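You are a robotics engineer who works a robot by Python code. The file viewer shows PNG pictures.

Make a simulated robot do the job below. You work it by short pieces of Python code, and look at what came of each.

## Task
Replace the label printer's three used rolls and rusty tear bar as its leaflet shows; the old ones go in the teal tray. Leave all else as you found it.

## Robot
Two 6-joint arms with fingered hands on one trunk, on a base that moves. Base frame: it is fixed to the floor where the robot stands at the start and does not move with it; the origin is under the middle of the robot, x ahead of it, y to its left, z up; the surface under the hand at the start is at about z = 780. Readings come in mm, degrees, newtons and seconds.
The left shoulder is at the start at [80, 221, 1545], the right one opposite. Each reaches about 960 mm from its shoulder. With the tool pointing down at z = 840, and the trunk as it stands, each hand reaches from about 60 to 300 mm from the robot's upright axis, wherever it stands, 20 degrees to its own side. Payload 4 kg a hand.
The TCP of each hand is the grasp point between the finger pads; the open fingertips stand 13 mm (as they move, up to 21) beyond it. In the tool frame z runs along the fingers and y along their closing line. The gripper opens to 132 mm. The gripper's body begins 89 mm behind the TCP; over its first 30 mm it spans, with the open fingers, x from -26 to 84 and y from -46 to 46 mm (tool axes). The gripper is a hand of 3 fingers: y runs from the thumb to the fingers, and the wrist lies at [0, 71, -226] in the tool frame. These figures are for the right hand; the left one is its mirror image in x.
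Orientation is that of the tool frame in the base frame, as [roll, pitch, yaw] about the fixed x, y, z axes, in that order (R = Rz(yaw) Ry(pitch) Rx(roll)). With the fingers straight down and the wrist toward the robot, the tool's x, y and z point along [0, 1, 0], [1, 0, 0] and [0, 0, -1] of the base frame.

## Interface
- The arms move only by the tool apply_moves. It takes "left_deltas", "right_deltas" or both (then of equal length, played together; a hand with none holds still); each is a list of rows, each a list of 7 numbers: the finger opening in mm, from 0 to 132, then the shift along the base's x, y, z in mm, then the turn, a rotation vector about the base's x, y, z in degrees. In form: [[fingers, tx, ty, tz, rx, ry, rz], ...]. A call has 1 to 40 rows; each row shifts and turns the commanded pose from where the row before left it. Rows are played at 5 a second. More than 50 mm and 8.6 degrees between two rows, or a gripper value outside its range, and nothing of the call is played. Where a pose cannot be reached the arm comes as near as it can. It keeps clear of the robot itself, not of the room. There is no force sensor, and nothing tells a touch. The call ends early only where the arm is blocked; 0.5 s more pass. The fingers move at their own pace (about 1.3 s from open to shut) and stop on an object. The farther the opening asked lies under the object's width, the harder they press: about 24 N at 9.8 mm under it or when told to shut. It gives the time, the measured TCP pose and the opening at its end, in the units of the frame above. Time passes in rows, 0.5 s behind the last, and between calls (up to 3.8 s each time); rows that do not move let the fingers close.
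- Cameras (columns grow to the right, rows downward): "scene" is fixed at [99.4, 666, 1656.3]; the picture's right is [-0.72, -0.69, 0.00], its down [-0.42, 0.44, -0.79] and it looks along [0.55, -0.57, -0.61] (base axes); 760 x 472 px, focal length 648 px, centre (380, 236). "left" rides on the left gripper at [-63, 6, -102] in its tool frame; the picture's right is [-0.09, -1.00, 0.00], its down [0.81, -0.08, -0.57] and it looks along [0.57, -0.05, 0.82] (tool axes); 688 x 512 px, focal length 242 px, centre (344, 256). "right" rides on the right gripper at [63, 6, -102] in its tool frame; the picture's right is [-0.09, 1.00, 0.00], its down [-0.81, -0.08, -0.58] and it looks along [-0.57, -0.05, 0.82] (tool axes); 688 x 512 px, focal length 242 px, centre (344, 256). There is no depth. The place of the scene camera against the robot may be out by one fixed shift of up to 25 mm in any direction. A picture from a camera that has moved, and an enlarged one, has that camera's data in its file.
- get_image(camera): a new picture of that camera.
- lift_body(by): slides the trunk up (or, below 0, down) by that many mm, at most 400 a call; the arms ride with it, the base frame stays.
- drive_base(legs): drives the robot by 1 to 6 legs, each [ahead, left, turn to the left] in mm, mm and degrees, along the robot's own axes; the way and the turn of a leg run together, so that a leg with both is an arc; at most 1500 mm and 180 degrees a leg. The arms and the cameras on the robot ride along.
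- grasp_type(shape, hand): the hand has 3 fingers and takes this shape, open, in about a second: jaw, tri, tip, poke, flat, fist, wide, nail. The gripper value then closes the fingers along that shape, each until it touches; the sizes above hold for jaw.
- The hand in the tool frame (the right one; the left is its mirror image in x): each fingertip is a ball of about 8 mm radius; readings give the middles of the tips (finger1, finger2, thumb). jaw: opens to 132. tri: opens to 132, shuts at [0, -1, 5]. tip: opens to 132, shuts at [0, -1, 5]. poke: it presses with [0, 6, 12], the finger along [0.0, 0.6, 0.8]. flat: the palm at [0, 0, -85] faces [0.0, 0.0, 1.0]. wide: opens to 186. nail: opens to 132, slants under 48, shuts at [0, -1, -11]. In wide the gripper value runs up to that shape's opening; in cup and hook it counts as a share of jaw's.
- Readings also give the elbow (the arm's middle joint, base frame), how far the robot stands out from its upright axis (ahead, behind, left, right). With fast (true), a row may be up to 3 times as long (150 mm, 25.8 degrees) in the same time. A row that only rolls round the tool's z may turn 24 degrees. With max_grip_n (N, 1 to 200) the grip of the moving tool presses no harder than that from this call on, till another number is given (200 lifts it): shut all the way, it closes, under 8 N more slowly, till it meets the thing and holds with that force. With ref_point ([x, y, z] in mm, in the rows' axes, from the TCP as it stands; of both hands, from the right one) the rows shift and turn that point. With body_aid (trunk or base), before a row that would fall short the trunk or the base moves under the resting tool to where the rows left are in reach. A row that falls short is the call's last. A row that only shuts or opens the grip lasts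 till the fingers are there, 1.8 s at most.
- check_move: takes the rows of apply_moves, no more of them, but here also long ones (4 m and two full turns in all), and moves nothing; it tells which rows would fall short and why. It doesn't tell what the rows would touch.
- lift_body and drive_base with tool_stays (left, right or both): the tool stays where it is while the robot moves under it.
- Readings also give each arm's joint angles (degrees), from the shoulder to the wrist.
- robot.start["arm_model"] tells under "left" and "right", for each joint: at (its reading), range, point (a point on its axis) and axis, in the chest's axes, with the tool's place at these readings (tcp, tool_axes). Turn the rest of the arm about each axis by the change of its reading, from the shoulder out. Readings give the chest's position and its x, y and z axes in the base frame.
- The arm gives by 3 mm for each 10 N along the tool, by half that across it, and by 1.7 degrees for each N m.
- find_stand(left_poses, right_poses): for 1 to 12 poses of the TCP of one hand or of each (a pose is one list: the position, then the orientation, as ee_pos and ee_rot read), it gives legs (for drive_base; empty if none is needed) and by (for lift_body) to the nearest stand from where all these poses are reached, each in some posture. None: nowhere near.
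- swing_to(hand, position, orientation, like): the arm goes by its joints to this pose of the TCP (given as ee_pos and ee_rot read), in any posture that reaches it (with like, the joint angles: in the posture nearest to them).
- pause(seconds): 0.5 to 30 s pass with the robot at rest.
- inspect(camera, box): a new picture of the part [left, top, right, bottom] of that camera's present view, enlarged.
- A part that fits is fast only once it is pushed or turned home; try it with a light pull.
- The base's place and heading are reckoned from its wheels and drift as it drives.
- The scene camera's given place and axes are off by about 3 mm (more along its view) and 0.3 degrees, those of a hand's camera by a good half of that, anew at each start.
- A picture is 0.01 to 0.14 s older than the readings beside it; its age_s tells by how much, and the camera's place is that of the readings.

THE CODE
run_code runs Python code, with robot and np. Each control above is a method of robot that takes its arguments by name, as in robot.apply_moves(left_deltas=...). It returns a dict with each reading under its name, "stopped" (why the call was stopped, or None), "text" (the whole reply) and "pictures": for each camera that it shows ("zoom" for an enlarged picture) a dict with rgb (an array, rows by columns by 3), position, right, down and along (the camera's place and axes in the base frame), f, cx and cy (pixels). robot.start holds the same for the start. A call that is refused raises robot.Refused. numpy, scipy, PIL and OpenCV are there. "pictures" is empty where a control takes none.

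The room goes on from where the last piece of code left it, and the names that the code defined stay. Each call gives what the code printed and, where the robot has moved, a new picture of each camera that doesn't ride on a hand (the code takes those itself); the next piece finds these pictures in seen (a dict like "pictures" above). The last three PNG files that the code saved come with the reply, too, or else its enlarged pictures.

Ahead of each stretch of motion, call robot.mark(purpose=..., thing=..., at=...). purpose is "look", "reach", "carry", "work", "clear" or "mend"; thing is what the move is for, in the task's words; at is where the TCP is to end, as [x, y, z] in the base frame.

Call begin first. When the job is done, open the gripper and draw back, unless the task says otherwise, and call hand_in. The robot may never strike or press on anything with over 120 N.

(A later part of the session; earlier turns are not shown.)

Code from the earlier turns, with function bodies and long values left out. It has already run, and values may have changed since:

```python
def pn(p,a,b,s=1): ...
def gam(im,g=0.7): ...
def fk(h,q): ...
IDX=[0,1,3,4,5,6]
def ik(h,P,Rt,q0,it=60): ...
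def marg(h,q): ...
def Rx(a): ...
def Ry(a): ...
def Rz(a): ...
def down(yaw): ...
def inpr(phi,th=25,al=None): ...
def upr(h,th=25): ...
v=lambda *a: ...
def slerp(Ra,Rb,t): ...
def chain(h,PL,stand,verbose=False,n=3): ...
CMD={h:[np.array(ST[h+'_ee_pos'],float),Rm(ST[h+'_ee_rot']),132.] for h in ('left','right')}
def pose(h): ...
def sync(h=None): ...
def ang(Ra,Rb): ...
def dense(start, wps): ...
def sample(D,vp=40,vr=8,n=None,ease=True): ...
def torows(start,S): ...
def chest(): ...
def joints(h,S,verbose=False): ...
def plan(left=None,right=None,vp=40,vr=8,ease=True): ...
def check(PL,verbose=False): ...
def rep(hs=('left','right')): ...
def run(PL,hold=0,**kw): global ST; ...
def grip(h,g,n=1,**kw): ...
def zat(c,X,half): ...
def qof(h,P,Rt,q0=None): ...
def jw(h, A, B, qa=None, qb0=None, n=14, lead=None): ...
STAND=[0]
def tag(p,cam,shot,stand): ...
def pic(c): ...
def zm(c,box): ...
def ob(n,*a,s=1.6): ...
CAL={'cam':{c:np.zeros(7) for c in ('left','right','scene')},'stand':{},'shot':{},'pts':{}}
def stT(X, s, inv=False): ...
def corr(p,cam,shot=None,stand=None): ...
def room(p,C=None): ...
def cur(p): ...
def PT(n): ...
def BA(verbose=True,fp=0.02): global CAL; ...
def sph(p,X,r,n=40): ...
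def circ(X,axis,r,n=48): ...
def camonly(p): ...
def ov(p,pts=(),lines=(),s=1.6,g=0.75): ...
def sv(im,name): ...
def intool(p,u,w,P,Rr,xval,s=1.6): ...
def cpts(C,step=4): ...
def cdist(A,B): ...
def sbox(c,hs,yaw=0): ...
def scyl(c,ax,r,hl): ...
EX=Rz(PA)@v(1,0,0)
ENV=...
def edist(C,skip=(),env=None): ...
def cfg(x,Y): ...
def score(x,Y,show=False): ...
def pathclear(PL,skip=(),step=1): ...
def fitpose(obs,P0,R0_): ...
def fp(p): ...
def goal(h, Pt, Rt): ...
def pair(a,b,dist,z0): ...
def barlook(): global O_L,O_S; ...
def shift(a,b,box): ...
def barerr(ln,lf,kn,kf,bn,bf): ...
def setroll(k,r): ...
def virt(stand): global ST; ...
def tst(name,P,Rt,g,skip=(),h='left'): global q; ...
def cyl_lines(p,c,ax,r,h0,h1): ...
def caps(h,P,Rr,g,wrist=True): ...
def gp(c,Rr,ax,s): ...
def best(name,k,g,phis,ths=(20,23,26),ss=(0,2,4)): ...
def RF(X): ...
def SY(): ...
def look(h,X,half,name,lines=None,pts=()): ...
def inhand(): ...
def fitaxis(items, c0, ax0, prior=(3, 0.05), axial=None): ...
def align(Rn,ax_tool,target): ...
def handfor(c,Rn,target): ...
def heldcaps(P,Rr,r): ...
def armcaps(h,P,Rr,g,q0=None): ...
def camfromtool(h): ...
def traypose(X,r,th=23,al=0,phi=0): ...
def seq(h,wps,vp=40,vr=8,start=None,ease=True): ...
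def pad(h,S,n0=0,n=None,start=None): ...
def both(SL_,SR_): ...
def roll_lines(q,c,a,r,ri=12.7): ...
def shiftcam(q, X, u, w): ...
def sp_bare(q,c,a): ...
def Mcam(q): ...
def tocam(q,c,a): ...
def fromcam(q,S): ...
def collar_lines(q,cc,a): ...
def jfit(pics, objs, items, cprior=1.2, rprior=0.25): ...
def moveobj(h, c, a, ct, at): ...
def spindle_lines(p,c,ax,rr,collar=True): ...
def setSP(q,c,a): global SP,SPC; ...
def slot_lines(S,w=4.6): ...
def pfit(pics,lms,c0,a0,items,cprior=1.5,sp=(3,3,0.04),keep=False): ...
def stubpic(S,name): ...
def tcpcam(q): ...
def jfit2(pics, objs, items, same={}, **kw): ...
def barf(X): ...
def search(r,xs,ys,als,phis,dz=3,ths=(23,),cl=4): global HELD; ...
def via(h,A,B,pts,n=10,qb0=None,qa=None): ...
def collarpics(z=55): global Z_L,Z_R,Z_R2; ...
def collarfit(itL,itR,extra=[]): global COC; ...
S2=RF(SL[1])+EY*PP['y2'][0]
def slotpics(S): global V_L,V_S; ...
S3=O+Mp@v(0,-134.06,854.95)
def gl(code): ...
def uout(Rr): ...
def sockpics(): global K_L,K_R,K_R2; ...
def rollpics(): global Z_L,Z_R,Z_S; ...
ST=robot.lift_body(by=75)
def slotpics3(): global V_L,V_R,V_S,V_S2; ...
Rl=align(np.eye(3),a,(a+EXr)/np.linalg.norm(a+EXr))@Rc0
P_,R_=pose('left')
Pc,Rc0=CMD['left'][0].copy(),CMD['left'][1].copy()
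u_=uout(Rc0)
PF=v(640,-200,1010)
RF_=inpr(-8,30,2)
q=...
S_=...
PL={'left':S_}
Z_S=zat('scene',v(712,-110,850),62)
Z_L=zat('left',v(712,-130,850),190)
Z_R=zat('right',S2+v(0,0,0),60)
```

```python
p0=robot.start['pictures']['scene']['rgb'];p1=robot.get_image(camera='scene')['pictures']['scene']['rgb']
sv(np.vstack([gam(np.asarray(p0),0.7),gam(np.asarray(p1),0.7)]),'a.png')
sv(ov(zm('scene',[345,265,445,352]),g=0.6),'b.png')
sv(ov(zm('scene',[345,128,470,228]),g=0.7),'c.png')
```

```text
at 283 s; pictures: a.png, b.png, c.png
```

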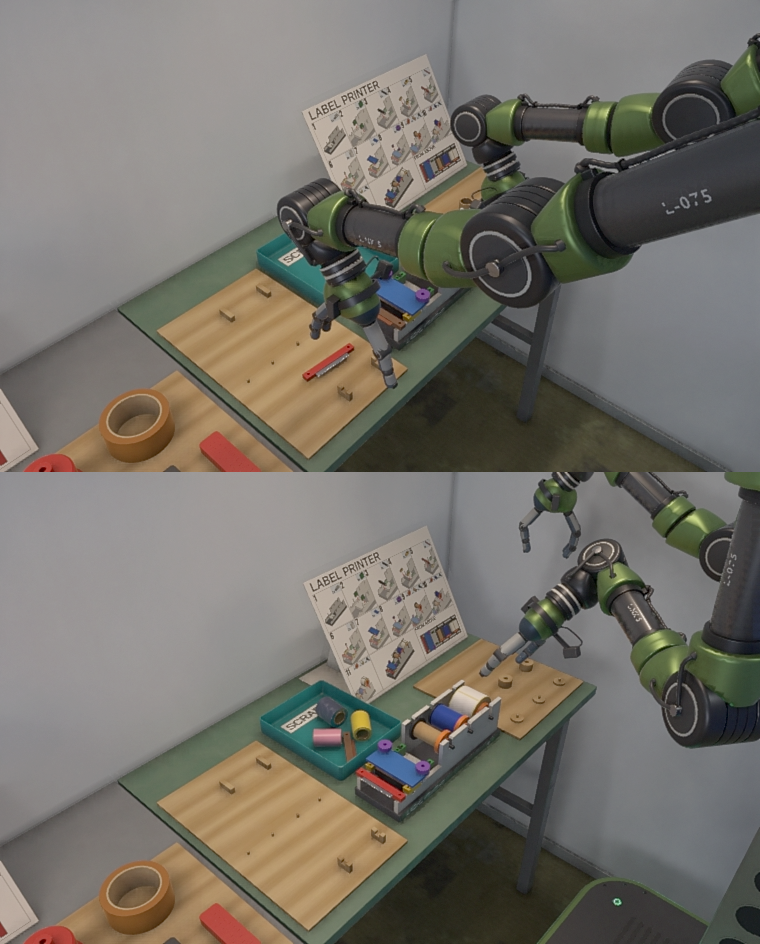

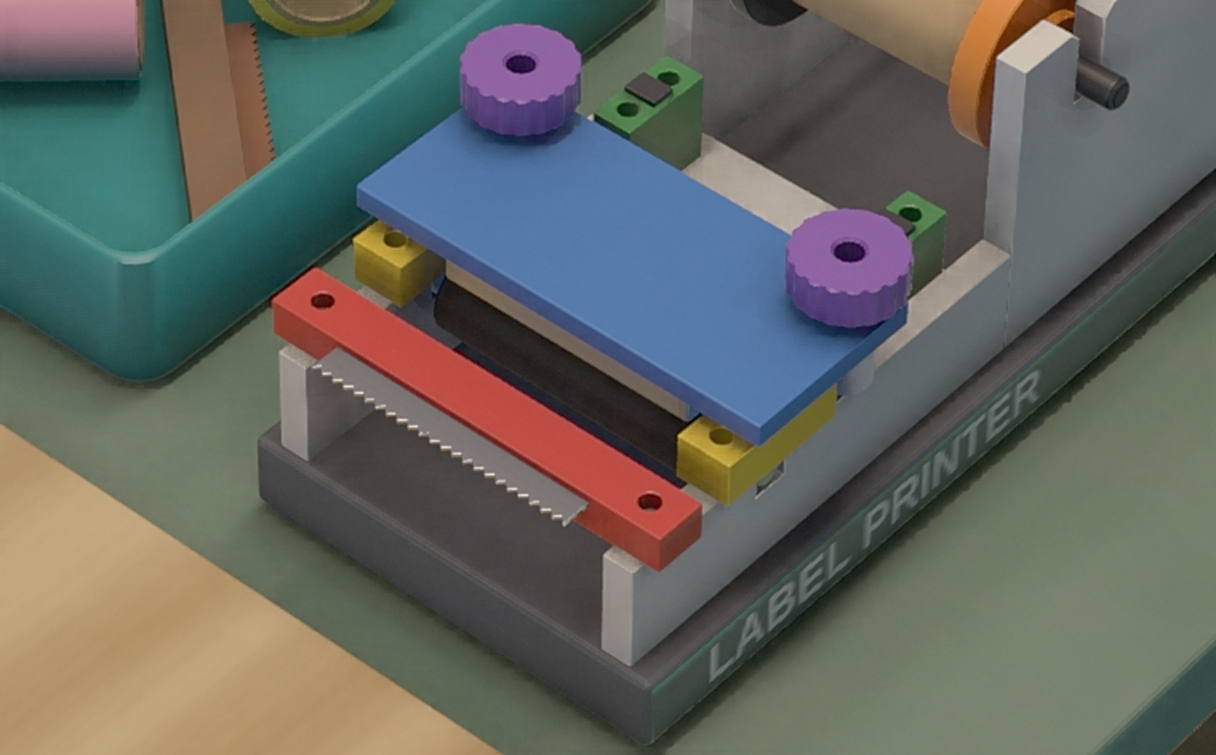

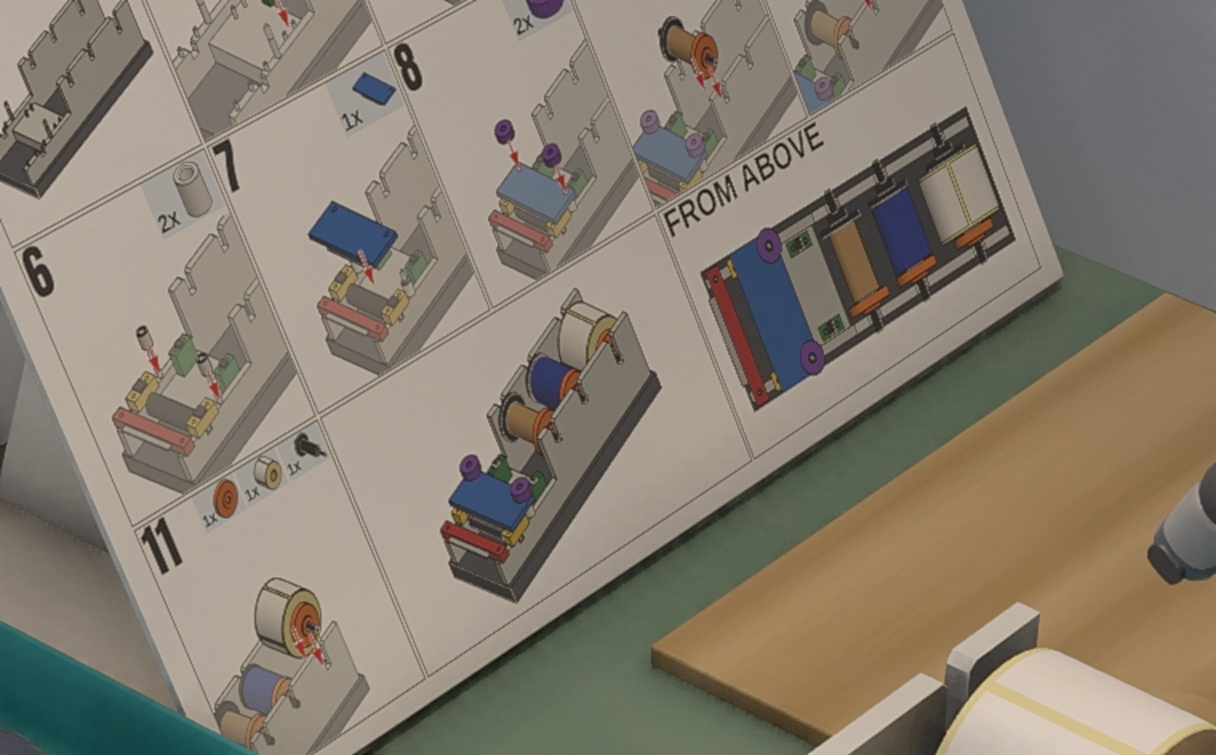

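Request:
hand_in()

```text
Handed in.
```

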